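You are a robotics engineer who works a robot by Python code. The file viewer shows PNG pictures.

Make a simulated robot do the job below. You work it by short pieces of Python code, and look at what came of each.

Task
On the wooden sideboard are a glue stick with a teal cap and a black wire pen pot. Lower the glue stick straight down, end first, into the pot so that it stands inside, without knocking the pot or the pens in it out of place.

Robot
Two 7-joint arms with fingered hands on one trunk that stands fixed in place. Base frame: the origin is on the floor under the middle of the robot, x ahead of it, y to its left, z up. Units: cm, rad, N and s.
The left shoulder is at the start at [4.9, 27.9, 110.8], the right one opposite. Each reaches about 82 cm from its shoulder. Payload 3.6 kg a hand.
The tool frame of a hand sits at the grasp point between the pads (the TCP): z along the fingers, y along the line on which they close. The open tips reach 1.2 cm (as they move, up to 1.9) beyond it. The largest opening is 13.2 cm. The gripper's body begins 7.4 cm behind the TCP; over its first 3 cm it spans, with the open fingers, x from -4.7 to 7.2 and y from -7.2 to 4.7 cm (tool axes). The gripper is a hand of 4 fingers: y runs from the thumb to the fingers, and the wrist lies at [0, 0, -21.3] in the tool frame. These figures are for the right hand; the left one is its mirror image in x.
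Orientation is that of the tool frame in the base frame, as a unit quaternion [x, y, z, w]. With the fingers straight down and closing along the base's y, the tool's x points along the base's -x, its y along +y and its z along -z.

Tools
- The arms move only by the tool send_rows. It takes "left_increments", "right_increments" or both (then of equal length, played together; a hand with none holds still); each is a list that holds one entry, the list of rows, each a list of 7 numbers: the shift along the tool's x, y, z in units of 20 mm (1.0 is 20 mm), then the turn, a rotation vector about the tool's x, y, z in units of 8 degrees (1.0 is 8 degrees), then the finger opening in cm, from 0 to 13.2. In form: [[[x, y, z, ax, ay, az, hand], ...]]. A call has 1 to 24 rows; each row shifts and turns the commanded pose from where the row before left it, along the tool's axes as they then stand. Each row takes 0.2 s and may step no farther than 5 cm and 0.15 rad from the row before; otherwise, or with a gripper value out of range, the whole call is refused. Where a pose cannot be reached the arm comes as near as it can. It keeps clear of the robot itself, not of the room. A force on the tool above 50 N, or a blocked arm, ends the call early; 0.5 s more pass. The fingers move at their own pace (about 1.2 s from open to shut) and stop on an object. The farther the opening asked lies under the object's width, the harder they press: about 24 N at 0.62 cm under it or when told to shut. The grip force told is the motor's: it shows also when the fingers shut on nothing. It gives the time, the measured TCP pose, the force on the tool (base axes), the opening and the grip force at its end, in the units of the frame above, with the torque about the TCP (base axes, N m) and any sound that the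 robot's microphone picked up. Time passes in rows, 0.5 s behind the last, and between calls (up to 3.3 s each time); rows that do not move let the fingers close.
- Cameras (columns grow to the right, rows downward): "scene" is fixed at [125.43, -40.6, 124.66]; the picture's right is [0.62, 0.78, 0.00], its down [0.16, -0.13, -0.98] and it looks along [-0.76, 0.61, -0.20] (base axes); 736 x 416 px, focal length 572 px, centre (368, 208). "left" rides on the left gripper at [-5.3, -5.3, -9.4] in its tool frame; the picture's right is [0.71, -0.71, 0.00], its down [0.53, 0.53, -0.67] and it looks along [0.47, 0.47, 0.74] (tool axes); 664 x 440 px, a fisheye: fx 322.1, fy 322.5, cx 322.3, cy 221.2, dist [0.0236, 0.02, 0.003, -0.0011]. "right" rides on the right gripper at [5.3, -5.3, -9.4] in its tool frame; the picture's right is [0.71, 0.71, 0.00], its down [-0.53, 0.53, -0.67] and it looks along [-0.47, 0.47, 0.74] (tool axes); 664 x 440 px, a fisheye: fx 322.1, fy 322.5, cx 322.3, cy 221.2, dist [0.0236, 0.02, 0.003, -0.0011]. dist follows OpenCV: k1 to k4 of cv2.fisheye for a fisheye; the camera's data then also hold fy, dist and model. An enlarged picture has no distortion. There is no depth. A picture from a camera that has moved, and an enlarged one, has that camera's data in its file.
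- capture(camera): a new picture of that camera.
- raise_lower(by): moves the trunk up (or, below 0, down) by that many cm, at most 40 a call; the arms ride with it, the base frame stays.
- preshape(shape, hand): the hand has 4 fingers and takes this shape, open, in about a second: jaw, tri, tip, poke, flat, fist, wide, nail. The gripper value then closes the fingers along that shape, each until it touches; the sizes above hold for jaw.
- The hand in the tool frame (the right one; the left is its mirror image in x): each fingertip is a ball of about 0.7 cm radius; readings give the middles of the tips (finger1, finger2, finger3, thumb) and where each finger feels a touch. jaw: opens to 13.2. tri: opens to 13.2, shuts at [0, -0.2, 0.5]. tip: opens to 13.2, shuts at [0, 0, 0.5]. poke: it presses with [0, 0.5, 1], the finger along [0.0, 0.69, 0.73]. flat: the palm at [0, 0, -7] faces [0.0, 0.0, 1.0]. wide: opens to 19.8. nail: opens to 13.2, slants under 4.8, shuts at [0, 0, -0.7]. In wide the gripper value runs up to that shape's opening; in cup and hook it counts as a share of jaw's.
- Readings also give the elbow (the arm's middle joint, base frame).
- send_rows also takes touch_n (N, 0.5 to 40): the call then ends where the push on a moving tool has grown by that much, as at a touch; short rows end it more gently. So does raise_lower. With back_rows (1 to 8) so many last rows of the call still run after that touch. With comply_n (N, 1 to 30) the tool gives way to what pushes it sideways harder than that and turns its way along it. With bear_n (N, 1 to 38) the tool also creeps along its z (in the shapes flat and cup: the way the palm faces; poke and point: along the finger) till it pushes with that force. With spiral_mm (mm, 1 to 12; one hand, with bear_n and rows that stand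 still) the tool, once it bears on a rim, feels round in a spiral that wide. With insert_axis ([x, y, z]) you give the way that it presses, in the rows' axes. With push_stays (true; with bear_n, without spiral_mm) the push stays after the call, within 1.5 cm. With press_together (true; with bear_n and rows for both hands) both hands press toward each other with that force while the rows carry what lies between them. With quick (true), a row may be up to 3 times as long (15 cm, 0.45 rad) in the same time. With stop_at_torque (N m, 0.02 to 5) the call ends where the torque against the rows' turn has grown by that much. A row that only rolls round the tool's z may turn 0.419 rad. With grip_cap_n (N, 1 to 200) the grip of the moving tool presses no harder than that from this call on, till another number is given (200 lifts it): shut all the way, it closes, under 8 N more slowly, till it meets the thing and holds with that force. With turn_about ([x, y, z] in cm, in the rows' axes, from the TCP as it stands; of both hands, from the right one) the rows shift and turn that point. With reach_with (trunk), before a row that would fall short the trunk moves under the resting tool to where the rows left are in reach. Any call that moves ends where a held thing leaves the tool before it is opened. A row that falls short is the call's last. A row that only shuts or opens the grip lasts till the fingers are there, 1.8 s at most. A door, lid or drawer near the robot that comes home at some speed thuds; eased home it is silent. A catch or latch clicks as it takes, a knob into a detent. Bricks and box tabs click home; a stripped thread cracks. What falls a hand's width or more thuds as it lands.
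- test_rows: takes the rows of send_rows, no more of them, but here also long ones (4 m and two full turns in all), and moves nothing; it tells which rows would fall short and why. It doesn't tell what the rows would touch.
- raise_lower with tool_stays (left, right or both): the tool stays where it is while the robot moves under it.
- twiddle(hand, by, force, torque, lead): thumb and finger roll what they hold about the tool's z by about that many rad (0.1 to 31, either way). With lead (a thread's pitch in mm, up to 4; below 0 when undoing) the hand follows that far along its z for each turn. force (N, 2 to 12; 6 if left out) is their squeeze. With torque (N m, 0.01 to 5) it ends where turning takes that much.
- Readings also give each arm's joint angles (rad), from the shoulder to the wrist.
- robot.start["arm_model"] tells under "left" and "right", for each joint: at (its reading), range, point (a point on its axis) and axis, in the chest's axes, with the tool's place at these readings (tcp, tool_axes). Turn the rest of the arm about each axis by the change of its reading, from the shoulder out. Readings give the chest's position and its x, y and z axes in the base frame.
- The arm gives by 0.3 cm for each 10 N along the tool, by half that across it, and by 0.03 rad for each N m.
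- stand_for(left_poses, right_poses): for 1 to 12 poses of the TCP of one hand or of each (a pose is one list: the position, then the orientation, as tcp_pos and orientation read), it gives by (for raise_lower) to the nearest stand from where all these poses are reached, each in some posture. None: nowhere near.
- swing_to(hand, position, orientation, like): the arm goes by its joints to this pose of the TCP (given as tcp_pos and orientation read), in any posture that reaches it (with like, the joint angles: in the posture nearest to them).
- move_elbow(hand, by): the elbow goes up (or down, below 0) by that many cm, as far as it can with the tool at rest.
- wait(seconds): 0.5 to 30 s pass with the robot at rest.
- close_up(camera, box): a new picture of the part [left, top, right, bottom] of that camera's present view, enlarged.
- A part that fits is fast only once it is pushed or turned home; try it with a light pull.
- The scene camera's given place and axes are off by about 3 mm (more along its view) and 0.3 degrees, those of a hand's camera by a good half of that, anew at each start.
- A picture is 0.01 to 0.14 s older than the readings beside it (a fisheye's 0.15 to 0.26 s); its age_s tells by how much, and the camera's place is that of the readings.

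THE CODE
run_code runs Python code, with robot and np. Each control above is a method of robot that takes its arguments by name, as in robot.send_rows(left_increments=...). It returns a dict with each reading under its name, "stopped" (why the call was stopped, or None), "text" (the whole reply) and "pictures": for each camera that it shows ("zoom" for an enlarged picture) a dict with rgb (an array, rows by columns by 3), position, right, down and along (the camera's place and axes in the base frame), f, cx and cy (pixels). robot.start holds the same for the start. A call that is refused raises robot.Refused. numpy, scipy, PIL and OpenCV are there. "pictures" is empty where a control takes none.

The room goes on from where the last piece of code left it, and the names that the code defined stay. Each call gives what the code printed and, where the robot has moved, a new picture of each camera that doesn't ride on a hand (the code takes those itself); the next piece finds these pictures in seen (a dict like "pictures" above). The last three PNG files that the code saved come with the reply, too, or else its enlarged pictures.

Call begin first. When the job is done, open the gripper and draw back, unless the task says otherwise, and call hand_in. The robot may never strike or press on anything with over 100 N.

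Request:
begin()

```text
The code runs in /workdir/runs/start0.
t: 0.0
left_tcp_pos: [29.93, 39.95, 112.04]
left_orientation: [0.0, 1.0, 0.0, 0.001]
left_contact_force: [0.9, 0.5, 0.2]
left_wrist_torque: [0.01, 0.0, 0.02]
left_grip_width: 13.18
left_grip_force: 0.0
left_shape: jaw
left_fingertips: [[-7.31, -0.01, 0.57], [-0.04, 7.33, 0.56], [7.29, 0.03, 0.46], [0.01, -7.31, 0.5]]
left_joint angles: [1.115, 1.737, -0.354, 2.066, -0.995, 2.012, -0.724]
left_elbow: [11.03, 57.28, 119.85]
right_tcp_pos: [41.84, 1.38, 112.58]
right_orientation: [0.0, 1.0, 0.001, -0.001]
right_contact_force: [-0.1, -0.2, 0.0]
right_wrist_torque: [0.01, 0.03, -0.01]
right_grip_width: 13.22
right_grip_force: 0.2
right_shape: jaw
right_fingertips: [[7.19, -0.03, 0.52], [0.01, 7.24, 0.47], [-7.15, -0.01, 0.54], [0.01, -7.31, 0.5]]
right_joint angles: [1.876, 0.353, -0.883, 1.286, 1.728, -2.011, -0.159]
right_elbow: [34.77, -23.8, 121.16]
trunk travel left (down, up): [-37.5, 30.1]
chest position: [1.13, -0.0, 109.75]
chest axes: [[0.9987, 0.0002, -0.0501], [-0.0002, 1.0, -0.0001], [0.0501, 0.0001, 0.9987]]
at 0 s; pictures: scene
```

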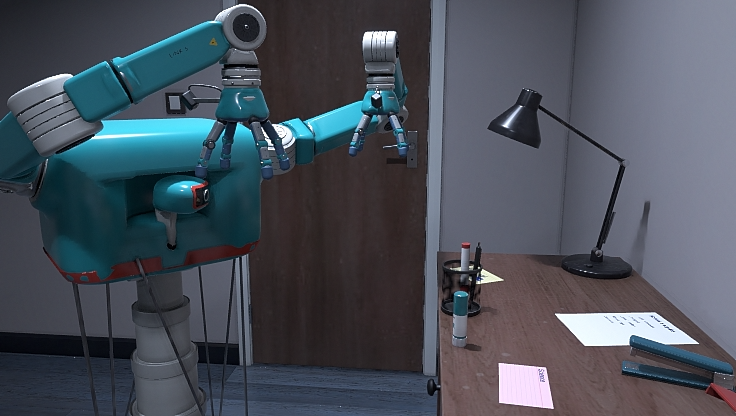

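```python
import numpy as np
from PIL import Image
print(robot.start.keys())
print(robot.start['arm_model'])
for k,v in robot.start['pictures'].items(): print(k,{a:b for a,b in v.items() if a!='rgb'})
z=robot.close_up(camera='scene',box=[410,230,530,360])
print(z['text'])
Image.fromarray(z['pictures']['zoom']['rgb']).save('z.png')
for c in ['left','right']:
    r=robot.capture(camera=c)
    print(r['text'])
    print({a:b for a,b in r['pictures'][c].items() if a!='rgb'})
    Image.fromarray(r['pictures'][c]['rgb']).save(c+'.png')
```

```text
dict_keys(['stopped', 'text', 't', 'left_tcp_pos', 'left_orientation', 'left_contact_force', 'left_wrist_torque', 'left_grip_width', 'left_grip_force', 'left_shape', 'left_fingertips', 'left_joint angles', 'left_elbow', 'right_tcp_pos', 'right_orientation', 'right_contact_force', 'right_wrist_torque', 'right_grip_width', 'right_grip_force', 'right_shape', 'right_fingertips', 'right_joint angles', 'right_elbow', 'trunk travel left (down, up)', 'chest position', 'chest axes', 'pictures', 'arm_model'])
{'left': {'at': [1.11492, 1.73748, -0.35413, 2.06647, -0.99414, 2.01167, -0.72484], 'range': [[-1.15192, 2.96706], [-0.40143, 2.56563], [-2.56563, 2.56563], [0.03491, 2.51327], [-2.86234, 2.86234], [-2.00713, 2.00713], [-3.00197, 3.00197]], 'point': [[1.9, 21.45, 0.15], [3.71, 27.92, 1.22], [4.83, 36.95, 3.44], [9.53, 57.28, 10.51], [16.16, 53.17, 16.22], [27.47, 39.91, 25.15], [27.75, 39.91, 19.66]], 'axis': [[0.0002, -0.9553, -0.2956], [0.4396, -0.2654, 0.8581], [-0.1192, -0.9641, -0.2371], [0.6825, 0.0938, -0.7248], [-0.5776, 0.6769, -0.4563], [0.7475, 0.6632, 0.0376], [-0.0501, -0.0001, 0.9987]], 'slides': [False, False, False, False, False, False, False], 'tcp': [28.54, 39.91, 3.89], 'tool_axes': [[-0.9987, -0.0002, -0.0501], [-0.0002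, 1.0, 0.0], [0.0501, 0.0001, -0.9987]]}, 'right': {'at': [1.87623, 0.35273, -0.88314, 1.28613, 1.7277, -2.01062, -0.15935], 'range': [[-1.15192, 2.96706], [-0.40143, 2.56563], [-2.56563, 2.56563], [0.03491, 2.51327], [-2.86234, 2.86234], [-2.00713, 2.00713], [-3.00197, 3.00197]], 'point': [[1.91, -21.47, 0.15], [3.82, -27.5, 2.64], [12.73, -27.14, 5.48], [33.08, -23.62, 13.16], [36.99, -16.03, 17.7], [39.36, 1.47, 26.17], [39.64, 1.47, 20.68]], 'axis': [[-0.0002, -0.9554, 0.2955], [0.3015, -0.2818, -0.9109], [0.9521, 0.0384, 0.3033], [-0.265, -0.3908, 0.8815], [0.1212, 0.8934, 0.4326], [0.9863, -0.1577, 0.0493], [0.05, 0.0002, -0.9988]], 'slides': [False, False, False, False, False, False, False], 'tcp': [40.43, 1.47, 4.91], 'tool_axes': [[-0.9988, -0.0009, -0.05], [-0.0009, 1.0, 0.0001], [0.05, 0.0002, -0.9988]]}}
scene {'position': array([125.43, -40.6 , 124.66]), 'right': array([0.6243, 0.7812, 0.    ]), 'down': array([ 0.1586, -0.1268, -0.9792]), 'along': array([-0.7649,  0.6113, -0.2031]), 'f': 571.5, 'cx': 368.0, 'cy': 208.0, 'age_s': 0.055}
right {'position': array([ 36.58,  -3.89, 121.84]), 'right': array([-7.078e-01,  7.064e-01,  1.000e-04]), 'down': array([0.5264, 0.5272, 0.667 ]), 'along': array([ 0.4711,  0.4722, -0.745 ]), 'f': 322.1, 'cx': 322.3, 'cy': 221.2, 'fy': 322.5, 'dist': array([ 0.0236,  0.02  ,  0.003 , -0.0011]), 'model': 'fisheye', 'age_s': 0.253}
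left {'position': array([ 35.23,  34.46, 121.33]), 'right': array([-7.067e-01, -7.076e-01,  4.000e-04]), 'down': array([-0.5269,  0.5265,  0.6672]), 'along': array([-0.4723,  0.4713, -0.7449]), 'f': 322.1, 'cx': 322.3, 'cy': 221.2, 'fy': 322.5, 'dist': array([ 0.0236,  0.02  ,  0.003 , -0.0011]), 'model': 'fisheye', 'age_s': 0.186}
3.20 times; it has an f, cx and cy of its own
taken
{'position': array([ 35.23,  34.46, 121.33]), 'right': array([-7.067e-01, -7.076e-01,  4.000e-04]), 'down': array([-0.5269,  0.5265,  0.6672]), 'along': array([-0.4723,  0.4713, -0.7449]), 'f': 322.1, 'cx': 322.3, 'cy': 221.2, 'fy': 322.5, 'dist': array([ 0.0236,  0.02  ,  0.003 , -0.0011]), 'model': 'fisheye', 'age_s': 0.186}
taken
{'position': array([ 36.58,  -3.89, 121.84]), 'right': array([-7.078e-01,  7.064e-01,  1.000e-04]), 'down': array([0.5264, 0.5272, 0.667 ]), 'along': array([ 0.4711,  0.4722, -0.745 ]), 'f': 322.1, 'cx': 322.3, 'cy': 221.2, 'fy': 322.5, 'dist': array([ 0.0236,  0.02  ,  0.003 , -0.0011]), 'model': 'fisheye', 'age_s': 0.253}
at 0 s; pictures: z.png, left.png, right.png
```

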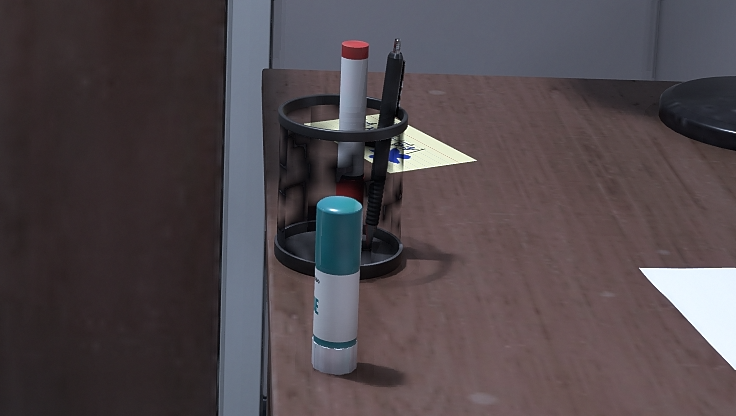

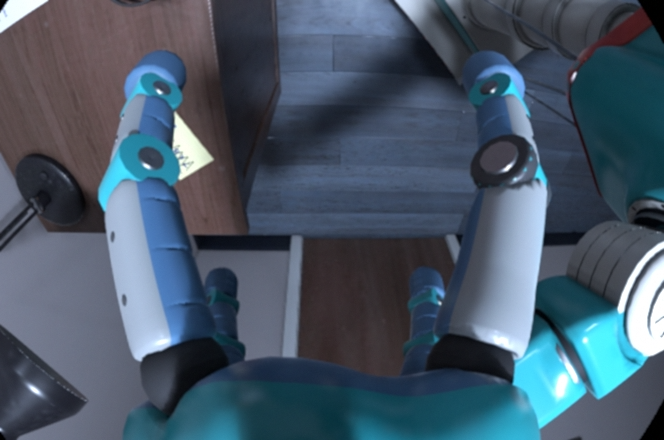

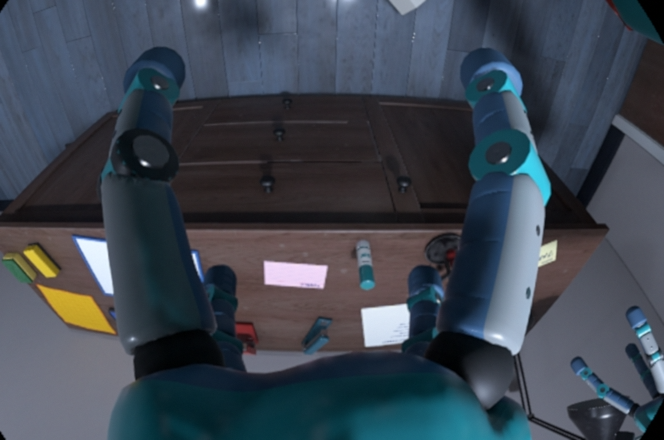

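```python
import cv2
from scipy.spatial.transform import Rotation as Rot
np.set_printoptions(precision=3,suppress=True)
def ray(p,u,v):
    if p.get('model')=='fisheye':
        K=np.array([[p['f'],0,p['cx']],[0,p['fy'],p['cy']],[0,0,1]])
        xy=cv2.fisheye.undistortPoints(np.array([[[u,v]]],float),K,np.array(p['dist'],float))[0,0]
    else:
        xy=[(u-p['cx'])/p['f'],(v-p['cy'])/p['f']]
    d=xy[0]*np.array(p['right'])+xy[1]*np.array(p['down'])+np.array(p['along'])
    return np.array(p['position'],float),d/np.linalg.norm(d)
def proj(p,X):
    X=np.atleast_2d(np.array(X,float))-p['position']
    c=np.stack([X@p['right'],X@p['down'],X@p['along']],1)
    if p.get('model')=='fisheye':
        r=np.hypot(c[:,0],c[:,1]); th=np.arctan2(r,c[:,2]); k=p['dist']
        td=th*(1+k[0]*th**2+k[1]*th**4+k[2]*th**6+k[3]*th**8)
        return np.stack([p['f']*td*c[:,0]/r+p['cx'],p['fy']*td*c[:,1]/r+p['cy']],1)
    return np.stack([p['f']*c[:,0]/c[:,2]+p['cx'],p['f']*c[:,1]/c[:,2]+p['cy']],1)
def tri(*rays):
    A=np.zeros((3,3));b=np.zeros(3)
    for o,d in rays:
        M=np.eye(3)-np.outer(d,d);A+=M;b+=M@o
    X=np.linalg.solve(A,b)
    return X,[np.linalg.norm(np.cross(X-o,d)) for o,d in rays]
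def onz(r,z):
    o,d=r;return o+d*(z-o[2])/d[2]
def zoom(cam,box,name=None):
    r=robot.close_up(camera=cam,box=box); p=r['pictures']['zoom']
    if name: Image.fromarray(p['rgb']).save(name)
    return p
def cap(cam,name=None):
    p=robot.capture(camera=cam)['pictures'][cam]
    if name: Image.fromarray(p['rgb']).save(name)
    return p
zs0=z['pictures']['zoom']
print({a:b for a,b in zs0.items() if a!='rgb'})
zr0=zoom('right',[340,215,480,305],'zr.png')
print({a:b for a,b in zr0.items() if a!='rgb'})
pr=robot.start['pictures']['right']
print(tri(ray(zs0,339,203),ray(pr,367,284)))
print(tri(ray(zs0,334,366),ray(pr,363,246)))
```

```text
{'position': array([125.43, -40.6 , 124.66]), 'right': array([0.624, 0.781, 0.   ]), 'down': array([ 0.159, -0.127, -0.979]), 'along': array([-0.765,  0.611, -0.203]), 'f': 1828.7, 'cx': 41.6, 'cy': -70.4, 'age_s': 0.055}
{'position': array([ 36.58,  -3.89, 121.84]), 'right': array([-0.708,  0.706,  0.   ]), 'down': array([0.526, 0.527, 0.667]), 'along': array([ 0.471,  0.472, -0.745]), 'f': 1367.3, 'cx': -75.3, 'cy': 149.8, 'age_s': 0.253}
(array([61.426, 31.442, 89.74 ]), [np.float64(0.07428396522878555), np.float64(0.0742839652288276)])
(array([61.541, 31.665, 80.382]), [np.float64(0.3861915310706923), np.float64(0.38619153107069853)])
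at 0 s; pictures: zr.png
```

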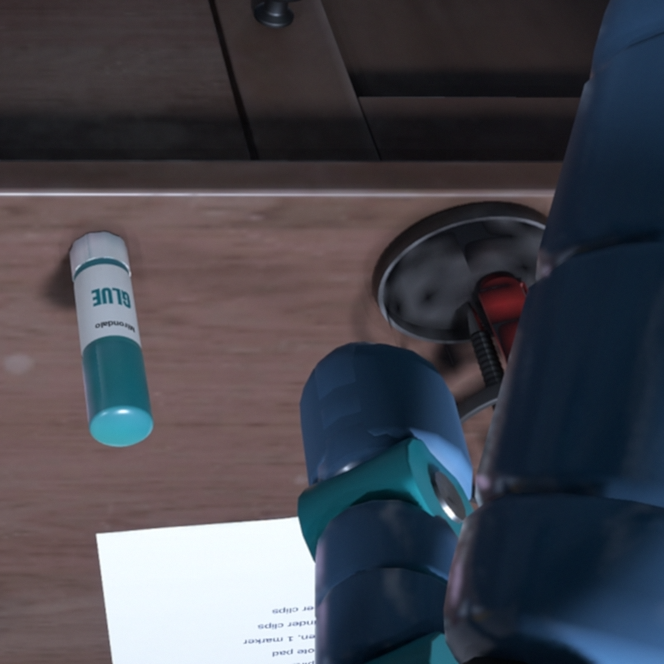

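```python
ps=robot.start['pictures']['scene']
for zt in [80,80.4]:
    print('pot bottom',onz(ray(zs0,340,252),zt), onz(ray(zr0,475,272),zt),'stick',onz(ray(zs0,334,366),zt), onz(ray(zr0,100,250),zt))
print(tri(ray(zs0,340,250),ray(zr0,475,272)))
print(tri(ray(zs0,339,203),ray(zr0,121,425)))
print(tri(ray(zs0,334,366),ray(zr0,100,252)))
pl=robot.start['pictures']['left']
print('lampbase',tri(ray(ps,596,266),ray(pl,50,190)))
print('lamp head',tri(ray(ps,514,135),ray(pr,595,410)))
print('note',tri(ray(ps,503,280),ray(pl,175,112)))
zs1=zoom('scene',[425,235,505,325],'z.png')
```

```text
pot bottom [49.945 44.554 80.   ] [50.821 45.171 80.   ] stick [61.296 31.583 80.   ] [61.76  32.258 80.   ]
pot bottom [50.621 43.791 80.4  ] [50.685 44.702 80.4  ] stick [61.871 30.936 80.4  ] [61.519 31.912 80.4  ]
(array([50.503, 44.109, 80.615]), [np.float64(0.2268705112856692), np.float64(0.22687051128566346)])
(array([61.397, 31.546, 89.786]), [np.float64(0.16424407206180042), np.float64(0.16424407206182404)])
(array([61.455, 31.701, 80.285]), [np.float64(0.31925539649400014), np.float64(0.3192553964940143)])
lampbase (array([52.776, 91.815, 80.74 ]), [np.float64(0.0919047881129167), np.float64(0.09190478811293384)])
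lamp head (array([ 38.477,  74.37 , 114.105]), [np.float64(0.28983064633015354), np.float64(0.28983064633014954)])
note (array([40.974, 65.011, 78.061]), [np.float64(3.2322677805581748), np.float64(3.2322677805582094)])
at 0 s; pictures: z.png
```

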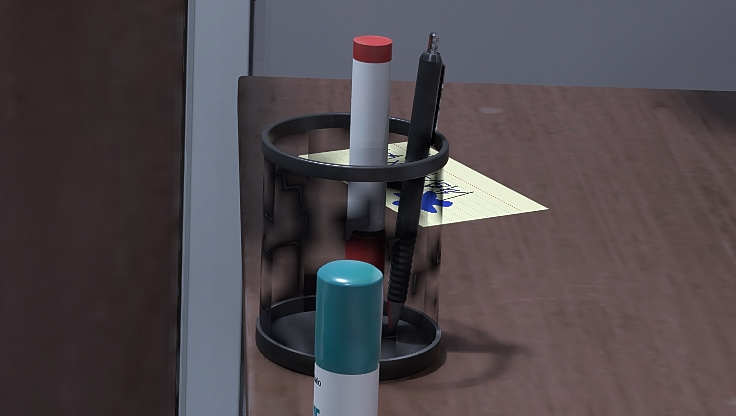

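```python
S={'last':robot.start}
def pose(h):
    r=S['last'];return np.array(r[h+'_tcp_pos'],float),Rot.from_quat(r[h+'_orientation'])
def rows_to(h,p1,R1,grip,step=2.0,astep=0.1,n=None,start=None):
    p0,R0=start if start else pose(h)
    p1=np.array(p1,float)
    if R1 is None:R1=R0
    rv=(R0.inv()*R1).as_rotvec()
    if n is None:n=int(max(1,np.ceil(np.linalg.norm(p1-p0)/step),np.ceil(np.linalg.norm(rv)/astep)))
    rows=[];R=R0
    for i in range(n):
        d=R.inv().apply((p1-p0)/n)/2.0
        rows.append([*map(float,d),*map(float,rv/n/np.radians(8)),float(grip)])
        R=R*Rot.from_rotvec(rv/n)
    return rows
def show(r,h='left'):
    print('t',r['t'],'stopped',r['stopped'])
    for k in ['tcp_pos','orientation','contact_force','wrist_torque','grip_width','grip_force','fingertips','joint angles','elbow']:
        print(' ',k,r.get(h+'_'+k))
    ex=[k for k in r if k not in robot.start]
    for k in ex: print(' ',k,r[k])
def send(h,rows,quiet=False,**kw):
    for i in range(0,len(rows),24):
        r=robot.send_rows(**{h+'_increments':[rows[i:i+24]]},**kw);S['last']=r
        if r['stopped']:break
    if not quiet:show(r,h)
    return r
def move(h,p,R,grip,step=2.0,astep=0.1,quiet=False,**kw):
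    return send(h,rows_to(h,p,R,grip,step,astep),quiet,**kw)
def down(yaw):  # fingers down, rotated about base z
    return Rot.from_euler('z',yaw,degrees=True)*Rot.from_quat([0,1,0,0])
rows=rows_to('left',[50,44,110],down(0),13.2)
print(robot.test_rows(left_increments=[rows])['text'])
r=send('left',rows)
print(r['text'])
pl1=cap('left','left.png')
print(proj(pl1,[[50.5,44.1,80.2],[50.5,44.1,89.5],[61.5,31.5,89.7]]))
```

```text
every row is in reach
left fingertips at the last pose, as now bent (base frame): [[57.1, 44.0, 109.6], [49.8, 51.3, 109.6], [42.5, 44.0, 109.6], [49.8, 36.7, 109.6]]
t 3.3 stopped None
  tcp_pos [49.88, 44.04, 110.1]
  orientation [0.0, 1.0, 0.0, 0.0]
  contact_force [0.8, 0.0, -1.1]
  wrist_torque [0.0, 0.0, -0.03]
  grip_width 13.18
  grip_force 0.1
  fingertips [[-7.31, -0.01, 0.57], [-0.04, 7.33, 0.56], [7.29, 0.03, 0.46], [0.01, -7.31, 0.5]]
  joint angles [1.702, 1.342, -1.218, 1.29, -1.344, 1.899, -1.204]
  elbow [23.5, 50.91, 121.45]
  left joints allow a turn about the tool's z of [1.745, -4.189]
t: 3.3
left_tcp_pos: [49.88, 44.04, 110.1]
left_orientation: [0.0, 1.0, 0.0, 0.0]
left_contact_force: [0.8, 0.0, -1.1]
left_wrist_torque: [0.0, 0.0, -0.03]
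left_grip_width: 13.18
left_grip_force: 0.1
left_shape: jaw
left_fingertips: [[-7.31, -0.01, 0.57], [-0.04, 7.33, 0.56], [7.29, 0.03, 0.46], [0.01, -7.31, 0.5]]
left_joint angles: [1.702, 1.342, -1.218, 1.29, -1.344, 1.899, -1.204]
left_elbow: [23.5, 50.91, 121.45]
right_tcp_pos: [41.97, 1.44, 112.44]
right_orientation: [0.0, 1.0, 0.001, -0.001]
right_contact_force: [0.1, 0.0, -0.7]
right_wrist_torque: [0.01, 0.0, 0.04]
right_grip_width: 13.22
right_grip_force: 0.1
right_shape: jaw
right_fingertips: [[7.19, -0.03, 0.52], [0.01, 7.24, 0.47], [-7.15, -0.01, 0.54], [0.01, -7.31, 0.5]]
right_joint angles: [1.876, 0.353, -0.883, 1.286, 1.728, -2.011, -0.159]
right_elbow: [34.8, -23.75, 121.19]
left joints allow a turn about the tool's z of: [1.745, -4.189]
trunk travel left (down, up): [-37.5, 30.1]
chest position: [1.16, -0.0, 109.71]
chest axes: [[0.9987, 0.0001, -0.0504], [-0.0001, 1.0, -0.0001], [0.0504, 0.0001, 0.9987]]
[[ 316.388   41.714]
 [ 314.905   59.716]
 [ 328.31  -131.889]]
at 3 s; pictures: scene, left.png
```

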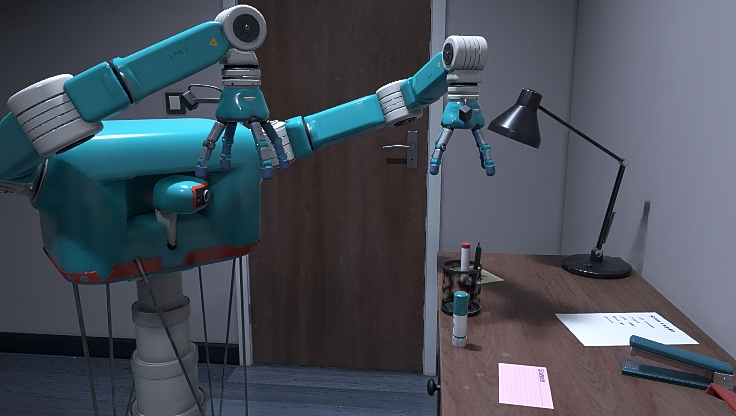

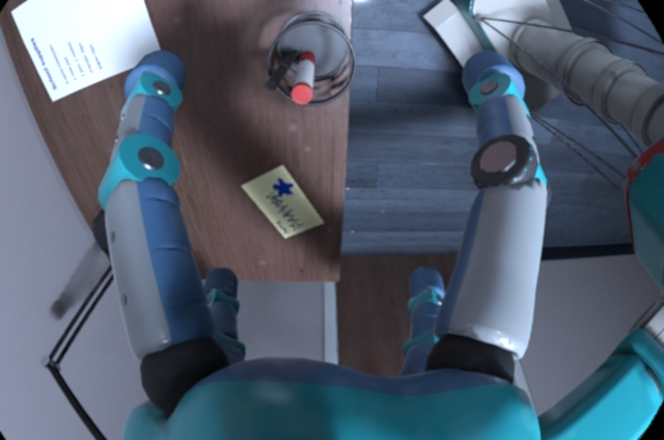

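```python
za=zoom('left',[250,0,380,120],'za.png')
print({a:b for a,b in za.items() if a!='rgb'})
r=move('left',[49,45,101],down(0),13.2)
pl2=cap('left','left.png')
c=proj(pl2,[[50.5,44.1,87]])[0];print(c)
zb=zoom('left',[int(c[0]-90),0,int(c[0]+90),170],'zb.png')
print({a:b for a,b in zb.items() if a!='rgb'})
```

```text
{'position': array([ 55.14,  38.58, 119.48]), 'right': array([-0.707, -0.707,  0.002]), 'down': array([-0.525,  0.526,  0.669]), 'along': array([-0.474,  0.472, -0.744]), 'f': 1348.7, 'cx': 369.2, 'cy': 1100.1, 'age_s': 0.193}
t 4.7 stopped None
  tcp_pos [48.81, 44.99, 100.99]
  orientation [0.0, 1.0, 0.0, 0.0]
  contact_force [-0.3, 0.1, -1.0]
  wrist_torque [0.02, 0.01, 0.01]
  grip_width 13.18
  grip_force 0.2
  fingertips [[-7.31, -0.01, 0.57], [-0.04, 7.33, 0.56], [7.29, 0.03, 0.46], [0.01, -7.31, 0.5]]
  joint angles [1.499, 1.426, -1.232, 1.48, -1.361, 1.688, -1.169]
  elbow [21.53, 53.74, 118.78]
  left joints allow a turn about the tool's z of [1.745, -4.189]
[313.301  62.071]
{'position': array([ 54.16,  39.61, 110.17]), 'right': array([-0.707, -0.707,  0.002]), 'down': array([-0.524,  0.526,  0.67 ]), 'along': array([-0.475,  0.472, -0.743]), 'f': 988.2, 'cx': 368.0, 'cy': 820.6, 'age_s': 0.192}
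at 5 s; pictures: scene, za.png, left.png, zb.png
```

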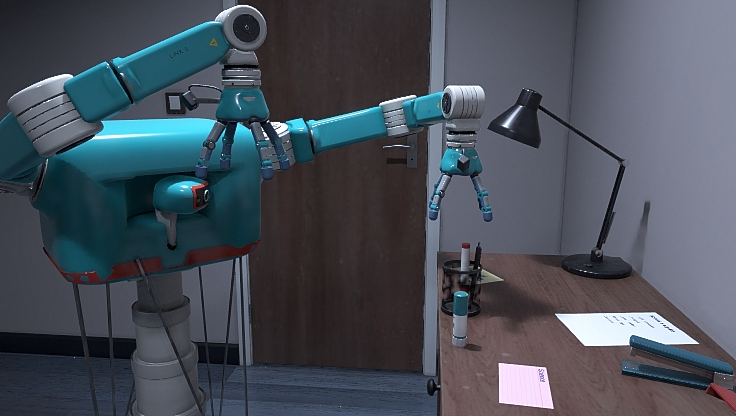

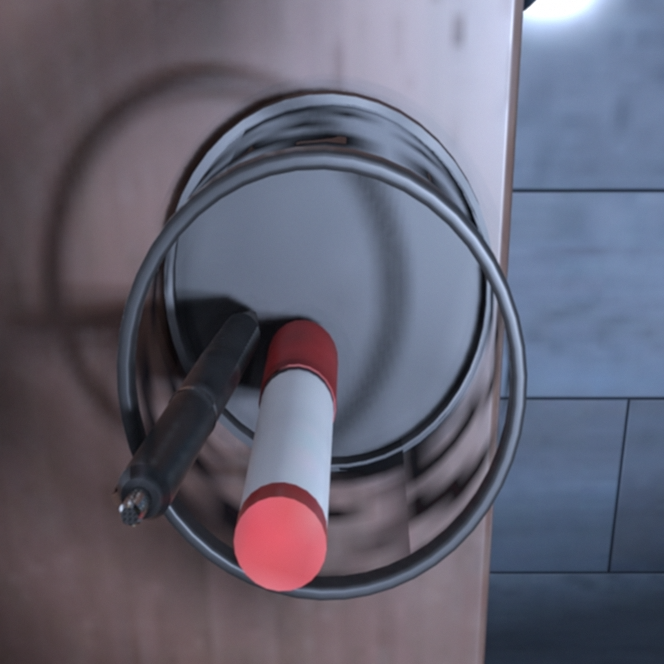

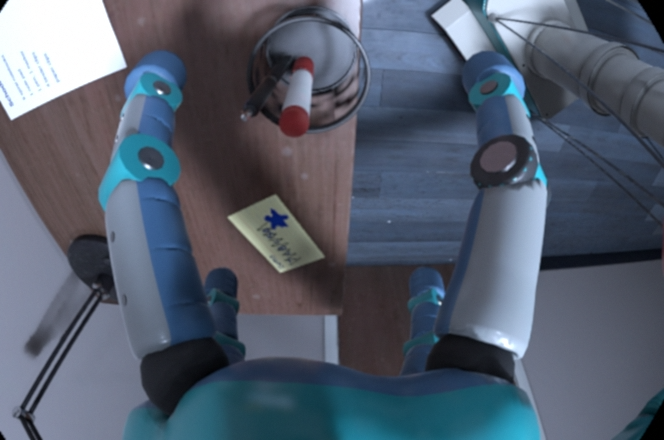

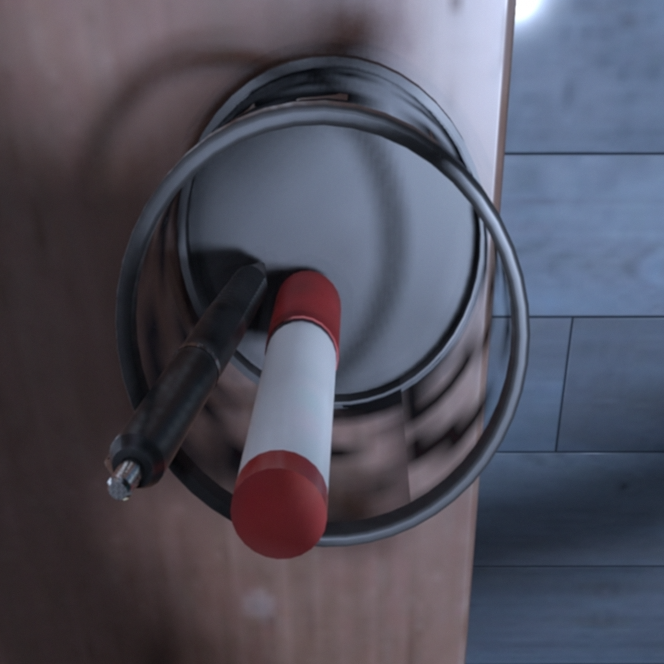

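```python
from scipy.optimize import least_squares
rim_a=[(322,158),(128,370),(517,380),(335,592),(180,222),(470,228),(470,520),(190,535)]
rim_b=[(320,113),(126,320),(521,330),(345,537),(178,175),(470,185),(465,475),(190,478)]
rim_s=[(265,143),(445,150),(355,116),(355,170)]
def circ(c,r,z,n=360):
    t=np.linspace(0,2*np.pi,n);return np.stack([c[0]+r*np.cos(t),c[1]+r*np.sin(t),np.full(n,z)],1)
def res(x,sets):
    out=[]
    for p,pts in sets:
        uv=proj(p,circ(x[:2],x[2],x[3],2000))
        for q in pts: out.append(np.min(np.linalg.norm(uv-q,axis=1))/p['f']*np.linalg.norm(p['position']-[50,44,89]))
    return np.array(out)
for sets in ([(za,rim_a),(zb,rim_b)],[(za,rim_a),(zb,rim_b),(zs1,rim_s)]):
    s=least_squares(res,[50.5,44.1,4,89.5],args=(sets,),diff_step=1e-4);print(s.x,np.abs(s.fun).max())
print('marker top',tri(ray(za,281,543),ray(zb,279,512),ray(zs1,372,41)))
print('pen top',tri(ray(za,131,512),ray(zb,119,488),ray(zs1,434,34)))
print('pen tip',onz(ray(za,247,320),80.7),onz(ray(zb,255,272),80.7),onz(ray(zs1,391,335),80.6))
print('marker bottom',onz(ray(za,303,352),80.6),onz(ray(zb,307,302),80.6))
def topview(p,c,z,half=7,n=700):
    xs=np.linspace(-half,half,n)
    X,Y=np.meshgrid(c[0]+xs,c[1]-xs)
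    uv=proj(p,np.stack([X.ravel(),Y.ravel(),np.full(n*n,z)],1)).reshape(n,n,2).astype(np.float32)
    return cv2.remap(p['rgb'],uv[...,0],uv[...,1],cv2.INTER_LINEAR)
Image.fromarray(np.hstack([topview(zb,[50.5,44],80.6),topview(zb,[50.5,44],s.x[3])])).save('top.png')
```

```text
[50.013 45.032  4.24  87.594] 0.10244863195809825
[50.28  44.595  3.958 89.432] 0.4226060044473773
marker top (array([49.716, 46.017, 93.661]), [np.float64(0.19370517745344137), np.float64(0.15649247452009937), np.float64(0.32515953603753844)])
pen top (array([52.097, 47.325, 94.308]), [np.float64(0.21655939803948765), np.float64(0.10231934288276633), np.float64(0.3093717730411767)])
pen tip [51.501 46.52  80.7  ] [51.437 46.52  80.7  ] [51.607 45.343 80.6  ]
marker bottom [49.981 46.065 80.6  ] [49.941 46.099 80.6  ]
at 5 s; pictures: top.png
```

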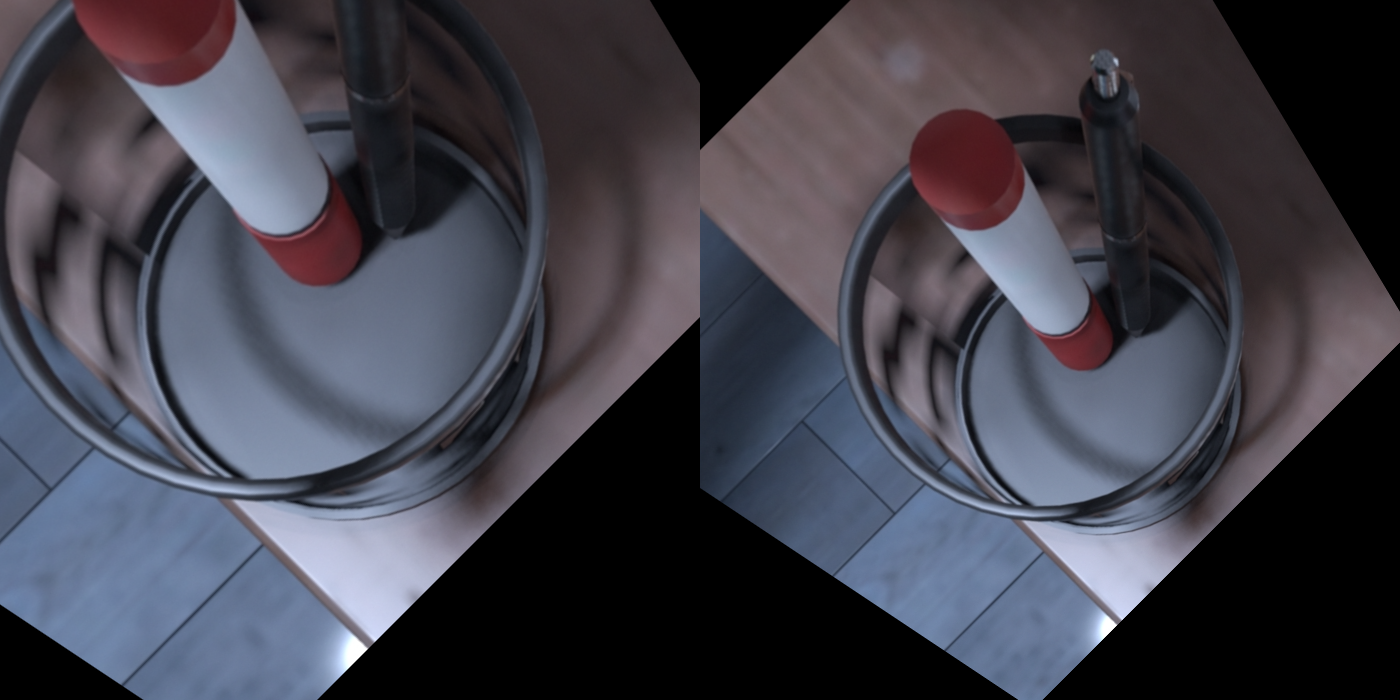

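```python
def zat(p,u,v,xy):
    o,d=ray(p,u,v);t=np.dot(np.array(xy)-o[:2],d[:2])/np.dot(d[:2],d[:2]);return o+t*d
pc=np.array([50.35,44.65]);dv=(ps['position'][:2]-pc);dv/=np.linalg.norm(dv)
print('pot base front',zat(zs1,352,378,pc+4.1*dv),'rim front top',zat(zs1,355,168,pc+4.1*dv),'rim front bottom',zat(zs1,355,181,pc+4.1*dv),'rim back top',zat(zs1,340,114,pc-4.1*dv))
sc=np.array([61.45,31.6])
print('stick base',zat(zs0,334,375,sc+1.2*dv),'top',zat(zs0,339,203,sc))
move('left',[49,45,105],down(0),13.2,quiet=True)
rows=rows_to('left',[61.45,31.6,103],down(-81),13.2,astep=0.12)
print(robot.test_rows(left_increments=[rows])['text'])
r=send('left',rows)
r=robot.preshape(shape='tip',hand='left');S['last']=r;show(r)
pl3=cap('left','left.png')
```

```text
pot base front [52.881 41.415 79.986] rim front top [52.742 41.291 89.508] rim front bottom [52.757 41.304 88.928] rim back top [46.735 46.913 89.419]
stick base [62.165 30.63  80.064] top [61.328 31.492 89.636]
every row is in reach
left fingertips at the last pose, as now bent (base frame): [[62.7, 24.4, 102.6], [68.8, 32.8, 102.5], [60.5, 38.9, 102.6], [54.4, 30.5, 102.6]]
t 8.6 stopped None
  tcp_pos [61.44, 31.53, 102.91]
  orientation [0.65, 0.76, -0.003, -0.004]
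  contact_force [-0.3, 0.6, 0.2]
  wrist_torque [0.02, 0.02, 0.02]
  grip_width 13.18
  grip_force 0.0
  fingertips [[-7.31, -0.01, 0.57], [-0.04, 7.33, 0.56], [7.29, 0.03, 0.46], [0.01, -7.31, 0.5]]
  joint angles [1.693, 0.789, -1.246, 0.752, -1.494, 1.784, -2.655]
  elbow [33.95, 38.0, 118.25]
  left joints allow a turn about the tool's z of [0.349, -5.585]
t 9.5 stopped None
  tcp_pos [61.44, 31.52, 102.91]
  orientation [0.648, 0.762, -0.002, -0.003]
  contact_force [0.9, 0.4, 0.1]
  wrist_torque [0.03, 0.06, 0.03]
  grip_width 13.18
  grip_force 0.2
  fingertips [[-9.49, -0.05, -0.99], [-0.04, 7.33, 0.56], [9.51, -0.05, -0.85], [0.01, -7.31, 0.5]]
  joint angles [1.693, 0.791, -1.246, 0.756, -1.494, 1.784, -2.649]
  elbow [33.95, 38.0, 118.25]
at 9 s; pictures: scene, left.png
```

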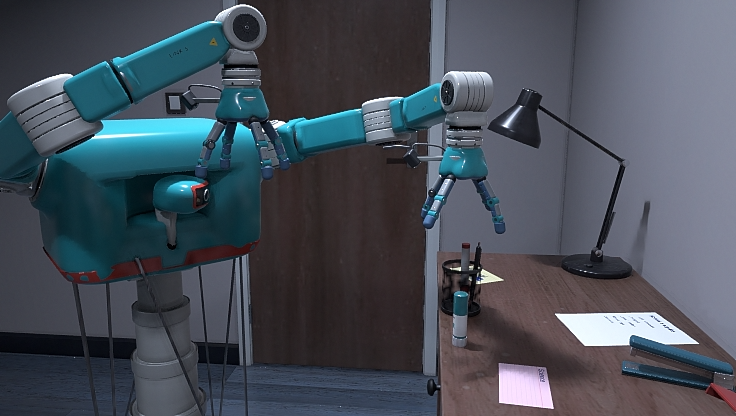

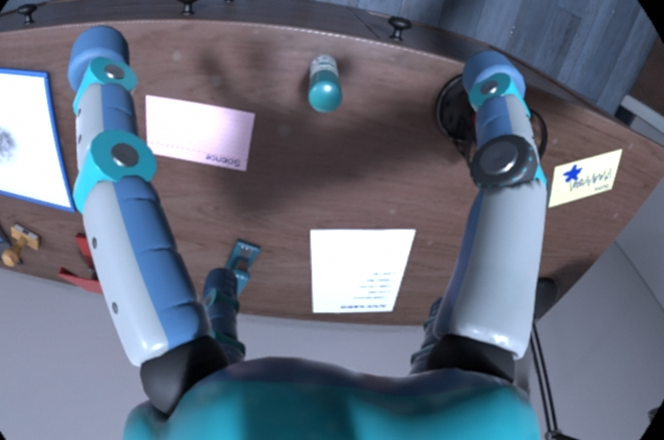

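```python
zc=zoom('left',[285,40,365,120],'zc.png')
r=send('left',[[0,0,0,0,0,0,4.5]]+[[0,0,0,0,0,0,4.5]]*2)
pl4=cap('left','left.png')
zs2=zoom('scene',[400,140,540,260],'z.png')
```

```text
t 12.0 stopped None
  tcp_pos [61.44, 31.52, 102.91]
  orientation [0.648, 0.762, -0.002, -0.003]
  contact_force [0.6, -0.3, -0.6]
  wrist_torque [0.02, 0.02, 0.01]
  grip_width 4.66
  grip_force 0.1
  fingertips [[-9.43, -0.01, -0.74], [-0.1, 2.94, 0.56], [9.51, -0.05, -0.85], [-0.02, -2.9, 0.45]]
  joint angles [1.693, 0.791, -1.246, 0.756, -1.494, 1.784, -2.649]
  elbow [33.95, 38.0, 118.25]
  left_mean force [-0.05, 0.07, 0.13]
  right_mean force [-0.1, -0.07, -0.05]
  left joints allow a turn about the tool's z of [0.349, -5.585]
at 12 s; pictures: scene, zc.png, left.png, z.png
```

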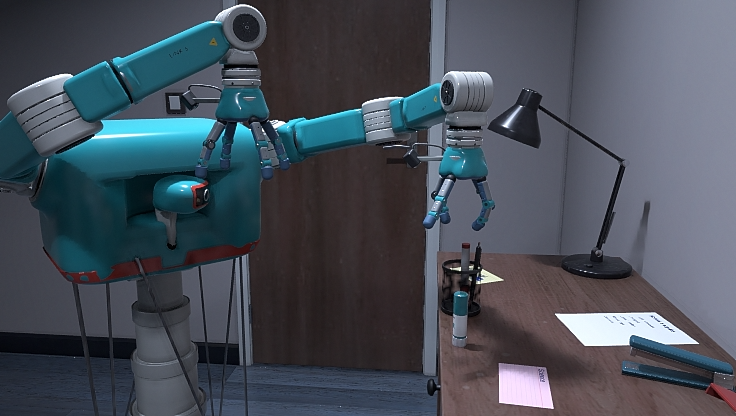

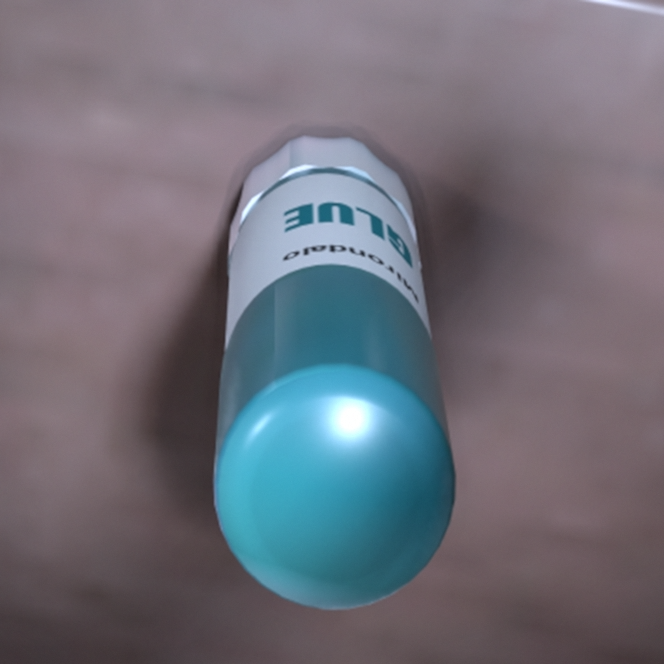

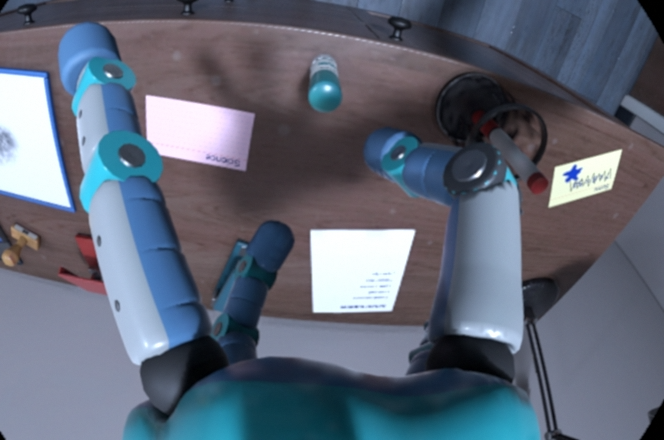

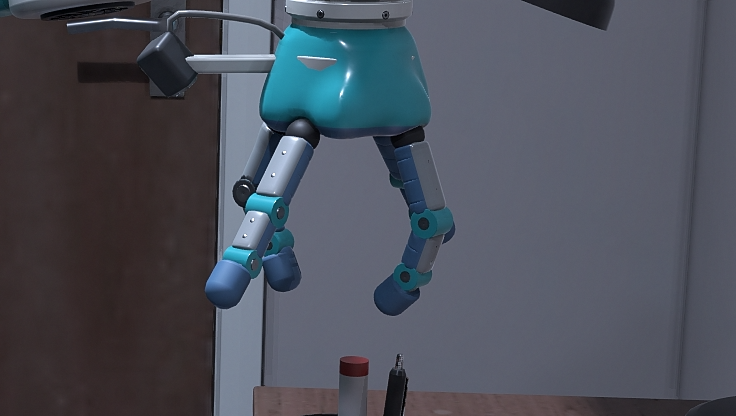

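```python
r=move('left',[61.45,31.6,102.9],down(-48.5),2.5,astep=0.12)
r=send('left',[[0,0,0,0,0,0,2.5]]*3)
p0,R0=pose('left')
c=proj(ps,p0)[0]
zs3=zoom('scene',[int(c[0]-45),int(c[1]-50),int(c[0]+45),int(c[1]+18)],'z.png')
def planeview(p,o,ex,ez,hx=6,z0=-3,z1=7,s=70):
    xs=np.arange(-hx*s,hx*s)/s;zs=np.arange(z1*s,z0*s,-1)/s
    X,Z=np.meshgrid(xs,zs)
    P=np.array(o)+X.reshape(-1,1)*ex+Z.reshape(-1,1)*ez
    uv=proj(p,P).reshape(*X.shape,2).astype(np.float32)
    im=cv2.remap(p['rgb'],uv[...,0],uv[...,1],cv2.INTER_LINEAR)
    im=np.clip((im/255.)**0.7*255,0,255).astype(np.uint8)
    for k in range(-hx,hx+1):cv2.line(im,((k+hx)*s,0),((k+hx)*s,im.shape[0]),(255,255,0) if k==0 else (200,200,200),1)
    for k in range(z0,z1+1):cv2.line(im,(0,(z1-k)*s),(im.shape[1],(z1-k)*s),(255,255,0) if k==0 else (200,200,200),1)
    return im
Image.fromarray(planeview(zs3,p0,R0.apply([0,1,0]),np.array([0,0,1.]))).save('pv.png')
```

```text
t 13.5 stopped None
  tcp_pos [61.65, 31.8, 103.2]
  orientation [0.412, 0.911, -0.001, 0.002]
  contact_force [0.8, 0.3, 0.9]
  wrist_torque [-0.01, 0.0, -0.01]
  grip_width 2.4
  grip_force 0.0
  fingertips [[-9.28, 0.01, -0.65], [-0.05, 1.79, 0.46], [9.45, 0.06, -0.77], [0.01, -1.94, 0.53]]
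  joint angles [1.695, 0.799, -1.251, 0.764, -1.489, 1.772, -2.087]
  elbow [33.85, 38.26, 118.22]
  left joints allow a turn about the tool's z of [0.873, -5.061]
t 14.2 stopped None
  tcp_pos [61.65, 31.79, 103.24]
  orientation [0.412, 0.911, -0.001, 0.002]
  contact_force [-0.4, -0.4, 0.0]
  wrist_torque [0.03, -0.02, 0.0]
  grip_width 2.49
  grip_force 0.0
  fingertips [[-9.28, 0.01, -0.65], [-0.02, 1.93, 0.54], [9.45, 0.06, -0.77], [0.01, -1.94, 0.53]]
  joint angles [1.695, 0.799, -1.251, 0.764, -1.489, 1.772, -2.089]
  elbow [33.85, 38.26, 118.22]
  left_mean force [0.04, -0.11, -0.01]
  right_mean force [0.04, 0.09, 0.08]
  left joints allow a turn about the tool's z of [0.873, -5.061]
at 14 s; pictures: scene, z.png, pv.png
```

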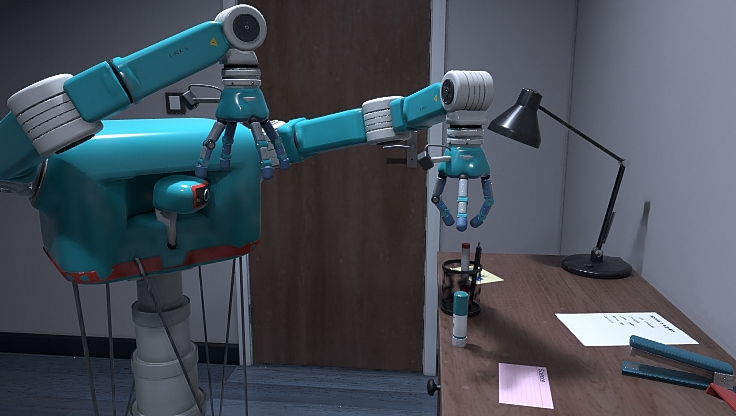

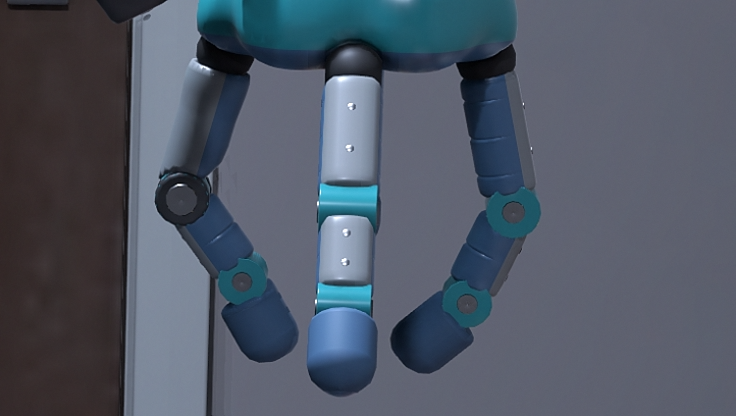

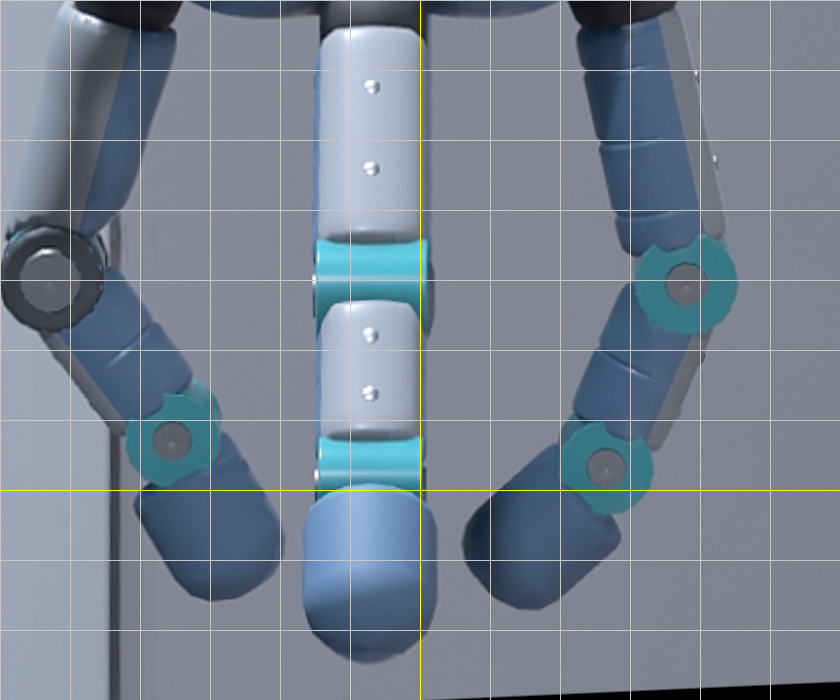

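```python
r=robot.preshape(shape='nail',hand='left');S['last']=r
r=send('left',[[0,0,0,0,0,0,2.5]]*4)
p0,R0=pose('left')
zs4=zoom('scene',[int(c[0]-45),int(c[1]-50),int(c[0]+45),int(c[1]+18)])
Image.fromarray(planeview(zs4,p0,R0.apply([0,1,0]),np.array([0,0,1.]))).save('pv.png')
zs5=zoom('scene',[425,282,495,352])
ex=np.array([0.75,0.66,0])
Image.fromarray(planeview(zs5,[61.45,31.6,80],ex,np.array([0,0,1.]),hx=3,z0=-1,z1=11)).save('pv2.png')
zs6=zoom('scene',[425,250,495,320])
Image.fromarray(planeview(zs6,[50.35,44.65,80],ex,np.array([0,0,1.]),hx=6,z0=-2,z1=11)).save('pv3.png')
```

```text
t 18.0 stopped None
  tcp_pos [61.65, 31.79, 103.23]
  orientation [0.412, 0.911, -0.001, 0.002]
  contact_force [0.3, 0.1, -0.4]
  wrist_torque [0.01, -0.01, -0.01]
  grip_width 2.42
  grip_force 0.1
  fingertips [[-9.6, -0.01, -0.94], [-0.08, 1.9, -0.69], [9.62, -0.03, -0.88], [0.02, -1.83, -0.54]]
  joint angles [1.695, 0.799, -1.251, 0.764, -1.489, 1.772, -2.089]
  elbow [33.85, 38.26, 118.22]
  left_mean force [-0.07, -0.18, -0.13]
  right_mean force [0.01, -0.16, 0.15]
  left joints allow a turn about the tool's z of [0.873, -5.061]
at 18 s; pictures: scene, pv.png, pv2.png, pv3.png
```

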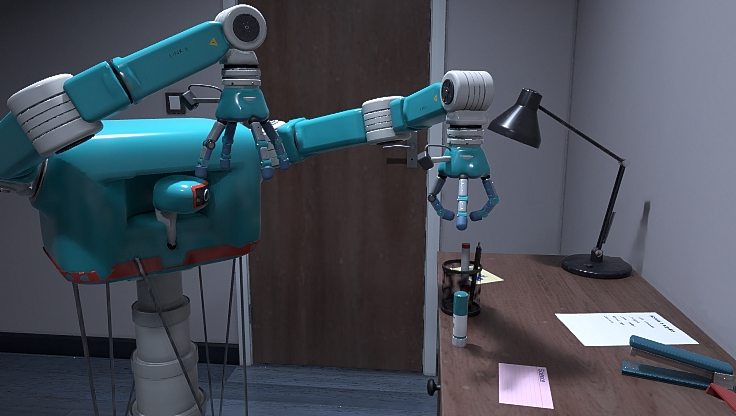

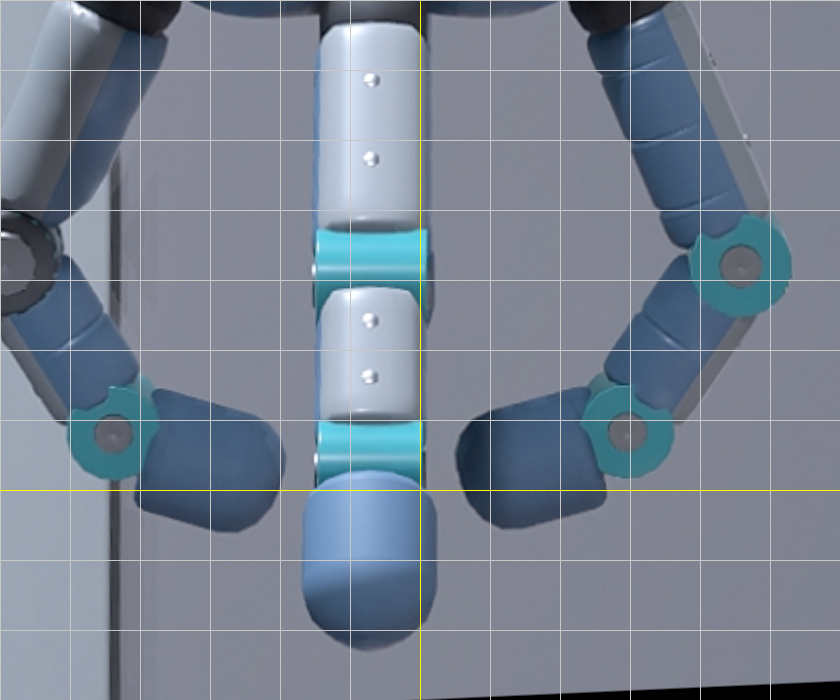

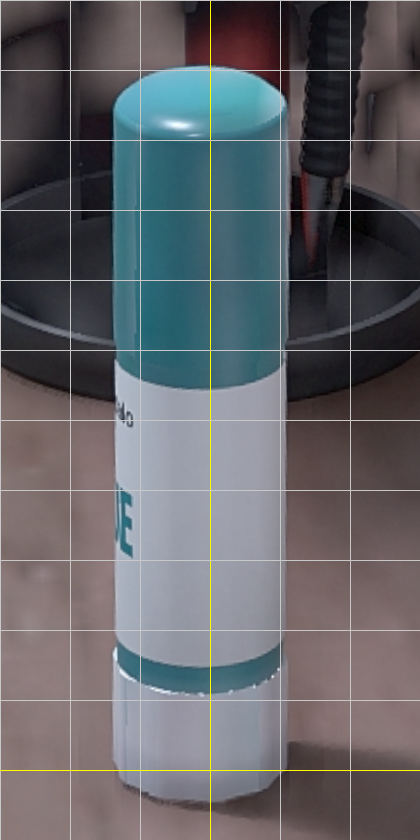

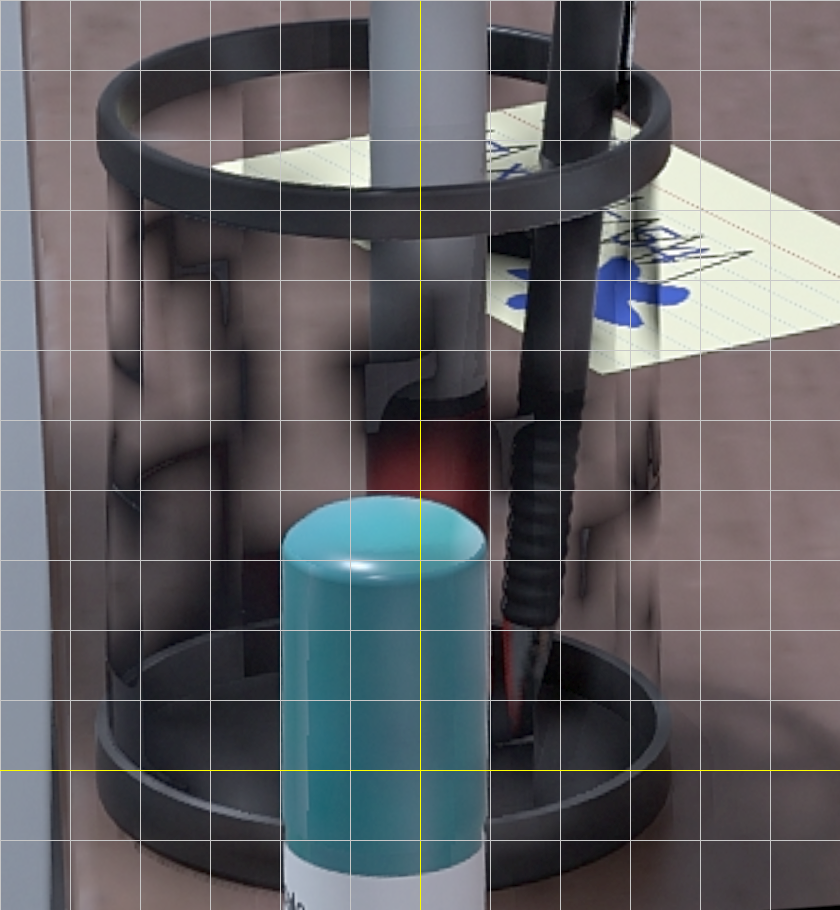

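```python
r=robot.preshape(shape='tip',hand='left');S['last']=r
def camzoom(cam,X,half,name=None):
    p=cap(cam);c=proj(p,X)[0]
    H,W=p['rgb'].shape[:2]
    l=int(np.clip(c[0]-half,0,W-2*half));t=int(np.clip(c[1]-half,0,H-2*half))
    return zoom(cam,[l,t,l+2*half,t+2*half],name)
def gridtop(p,c,z,half=3,n=600,circles=()):
    im=topview(p,c,z,half,n).copy();s=n/(2*half)
    im=np.clip((im/255.)**0.75*255,0,255).astype(np.uint8)
    for k in range(-int(half),int(half)+1):
        a=int(round((k+half)*s));col=(255,255,0) if k==0 else (200,200,200)
        cv2.line(im,(a,0),(a,n),col,1);cv2.line(im,(0,a),(n,a),col,1)
    for cc,rr in circles: cv2.circle(im,(int(round((cc[0]-c[0]+half)*s)),int(round((c[1]-cc[1]+half)*s))),int(round(rr*s)),(255,0,0),1)
    return im
r=move('left',[61.45,31.6,95],down(0),5.0,astep=0.12)
zd=camzoom('left',[61.45,31.6,88],55)
r=move('left',[61.45,31.6,95],down(-81),5.0,astep=0.12)
ze=camzoom('left',[61.45,31.6,88],55)
Image.fromarray(np.hstack([gridtop(p,[61.45,31.6],89.4,2,450,[([61.45,31.6],1.25)]) for p in (zc,zd,ze)])).save('top.png')
pl5=cap('left','left.png')
```

```text
t 21.0 stopped None
  tcp_pos [61.49, 31.59, 94.81]
  orientation [0.002, 1.0, 0.003, 0.001]
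  contact_force [0.1, -0.2, -0.1]
  wrist_torque [0.0, 0.03, 0.01]
  grip_width 4.88
  grip_force 0.0
  fingertips [[-9.36, -0.03, -0.66], [-0.01, 2.83, 0.46], [9.52, -0.02, -0.8], [0.04, -3.2, 0.48]]
  joint angles [1.555, 0.824, -1.279, 0.916, -1.504, 1.627, -1.162]
  elbow [33.65, 40.1, 114.56]
  left joints allow a turn about the tool's z of [1.745, -4.189]
t 23.9 stopped None
  tcp_pos [61.36, 31.58, 95.03]
  orientation [0.65, 0.76, -0.003, 0.003]
  contact_force [0.5, 0.3, 1.0]
  wrist_torque [0.0, 0.0, -0.03]
  grip_width 5.07
  grip_force 0.0
  fingertips [[-9.36, -0.03, -0.66], [0.01, 3.16, 0.52], [9.52, -0.02, -0.8], [0.02, -3.04, 0.55]]
  joint angles [1.546, 0.826, -1.25, 0.904, -1.511, 1.637, -2.585]
  elbow [33.64, 40.26, 114.41]
  left joints allow a turn about the tool's z of [0.349, -5.585]
at 24 s; pictures: scene, top.png, left.png
```

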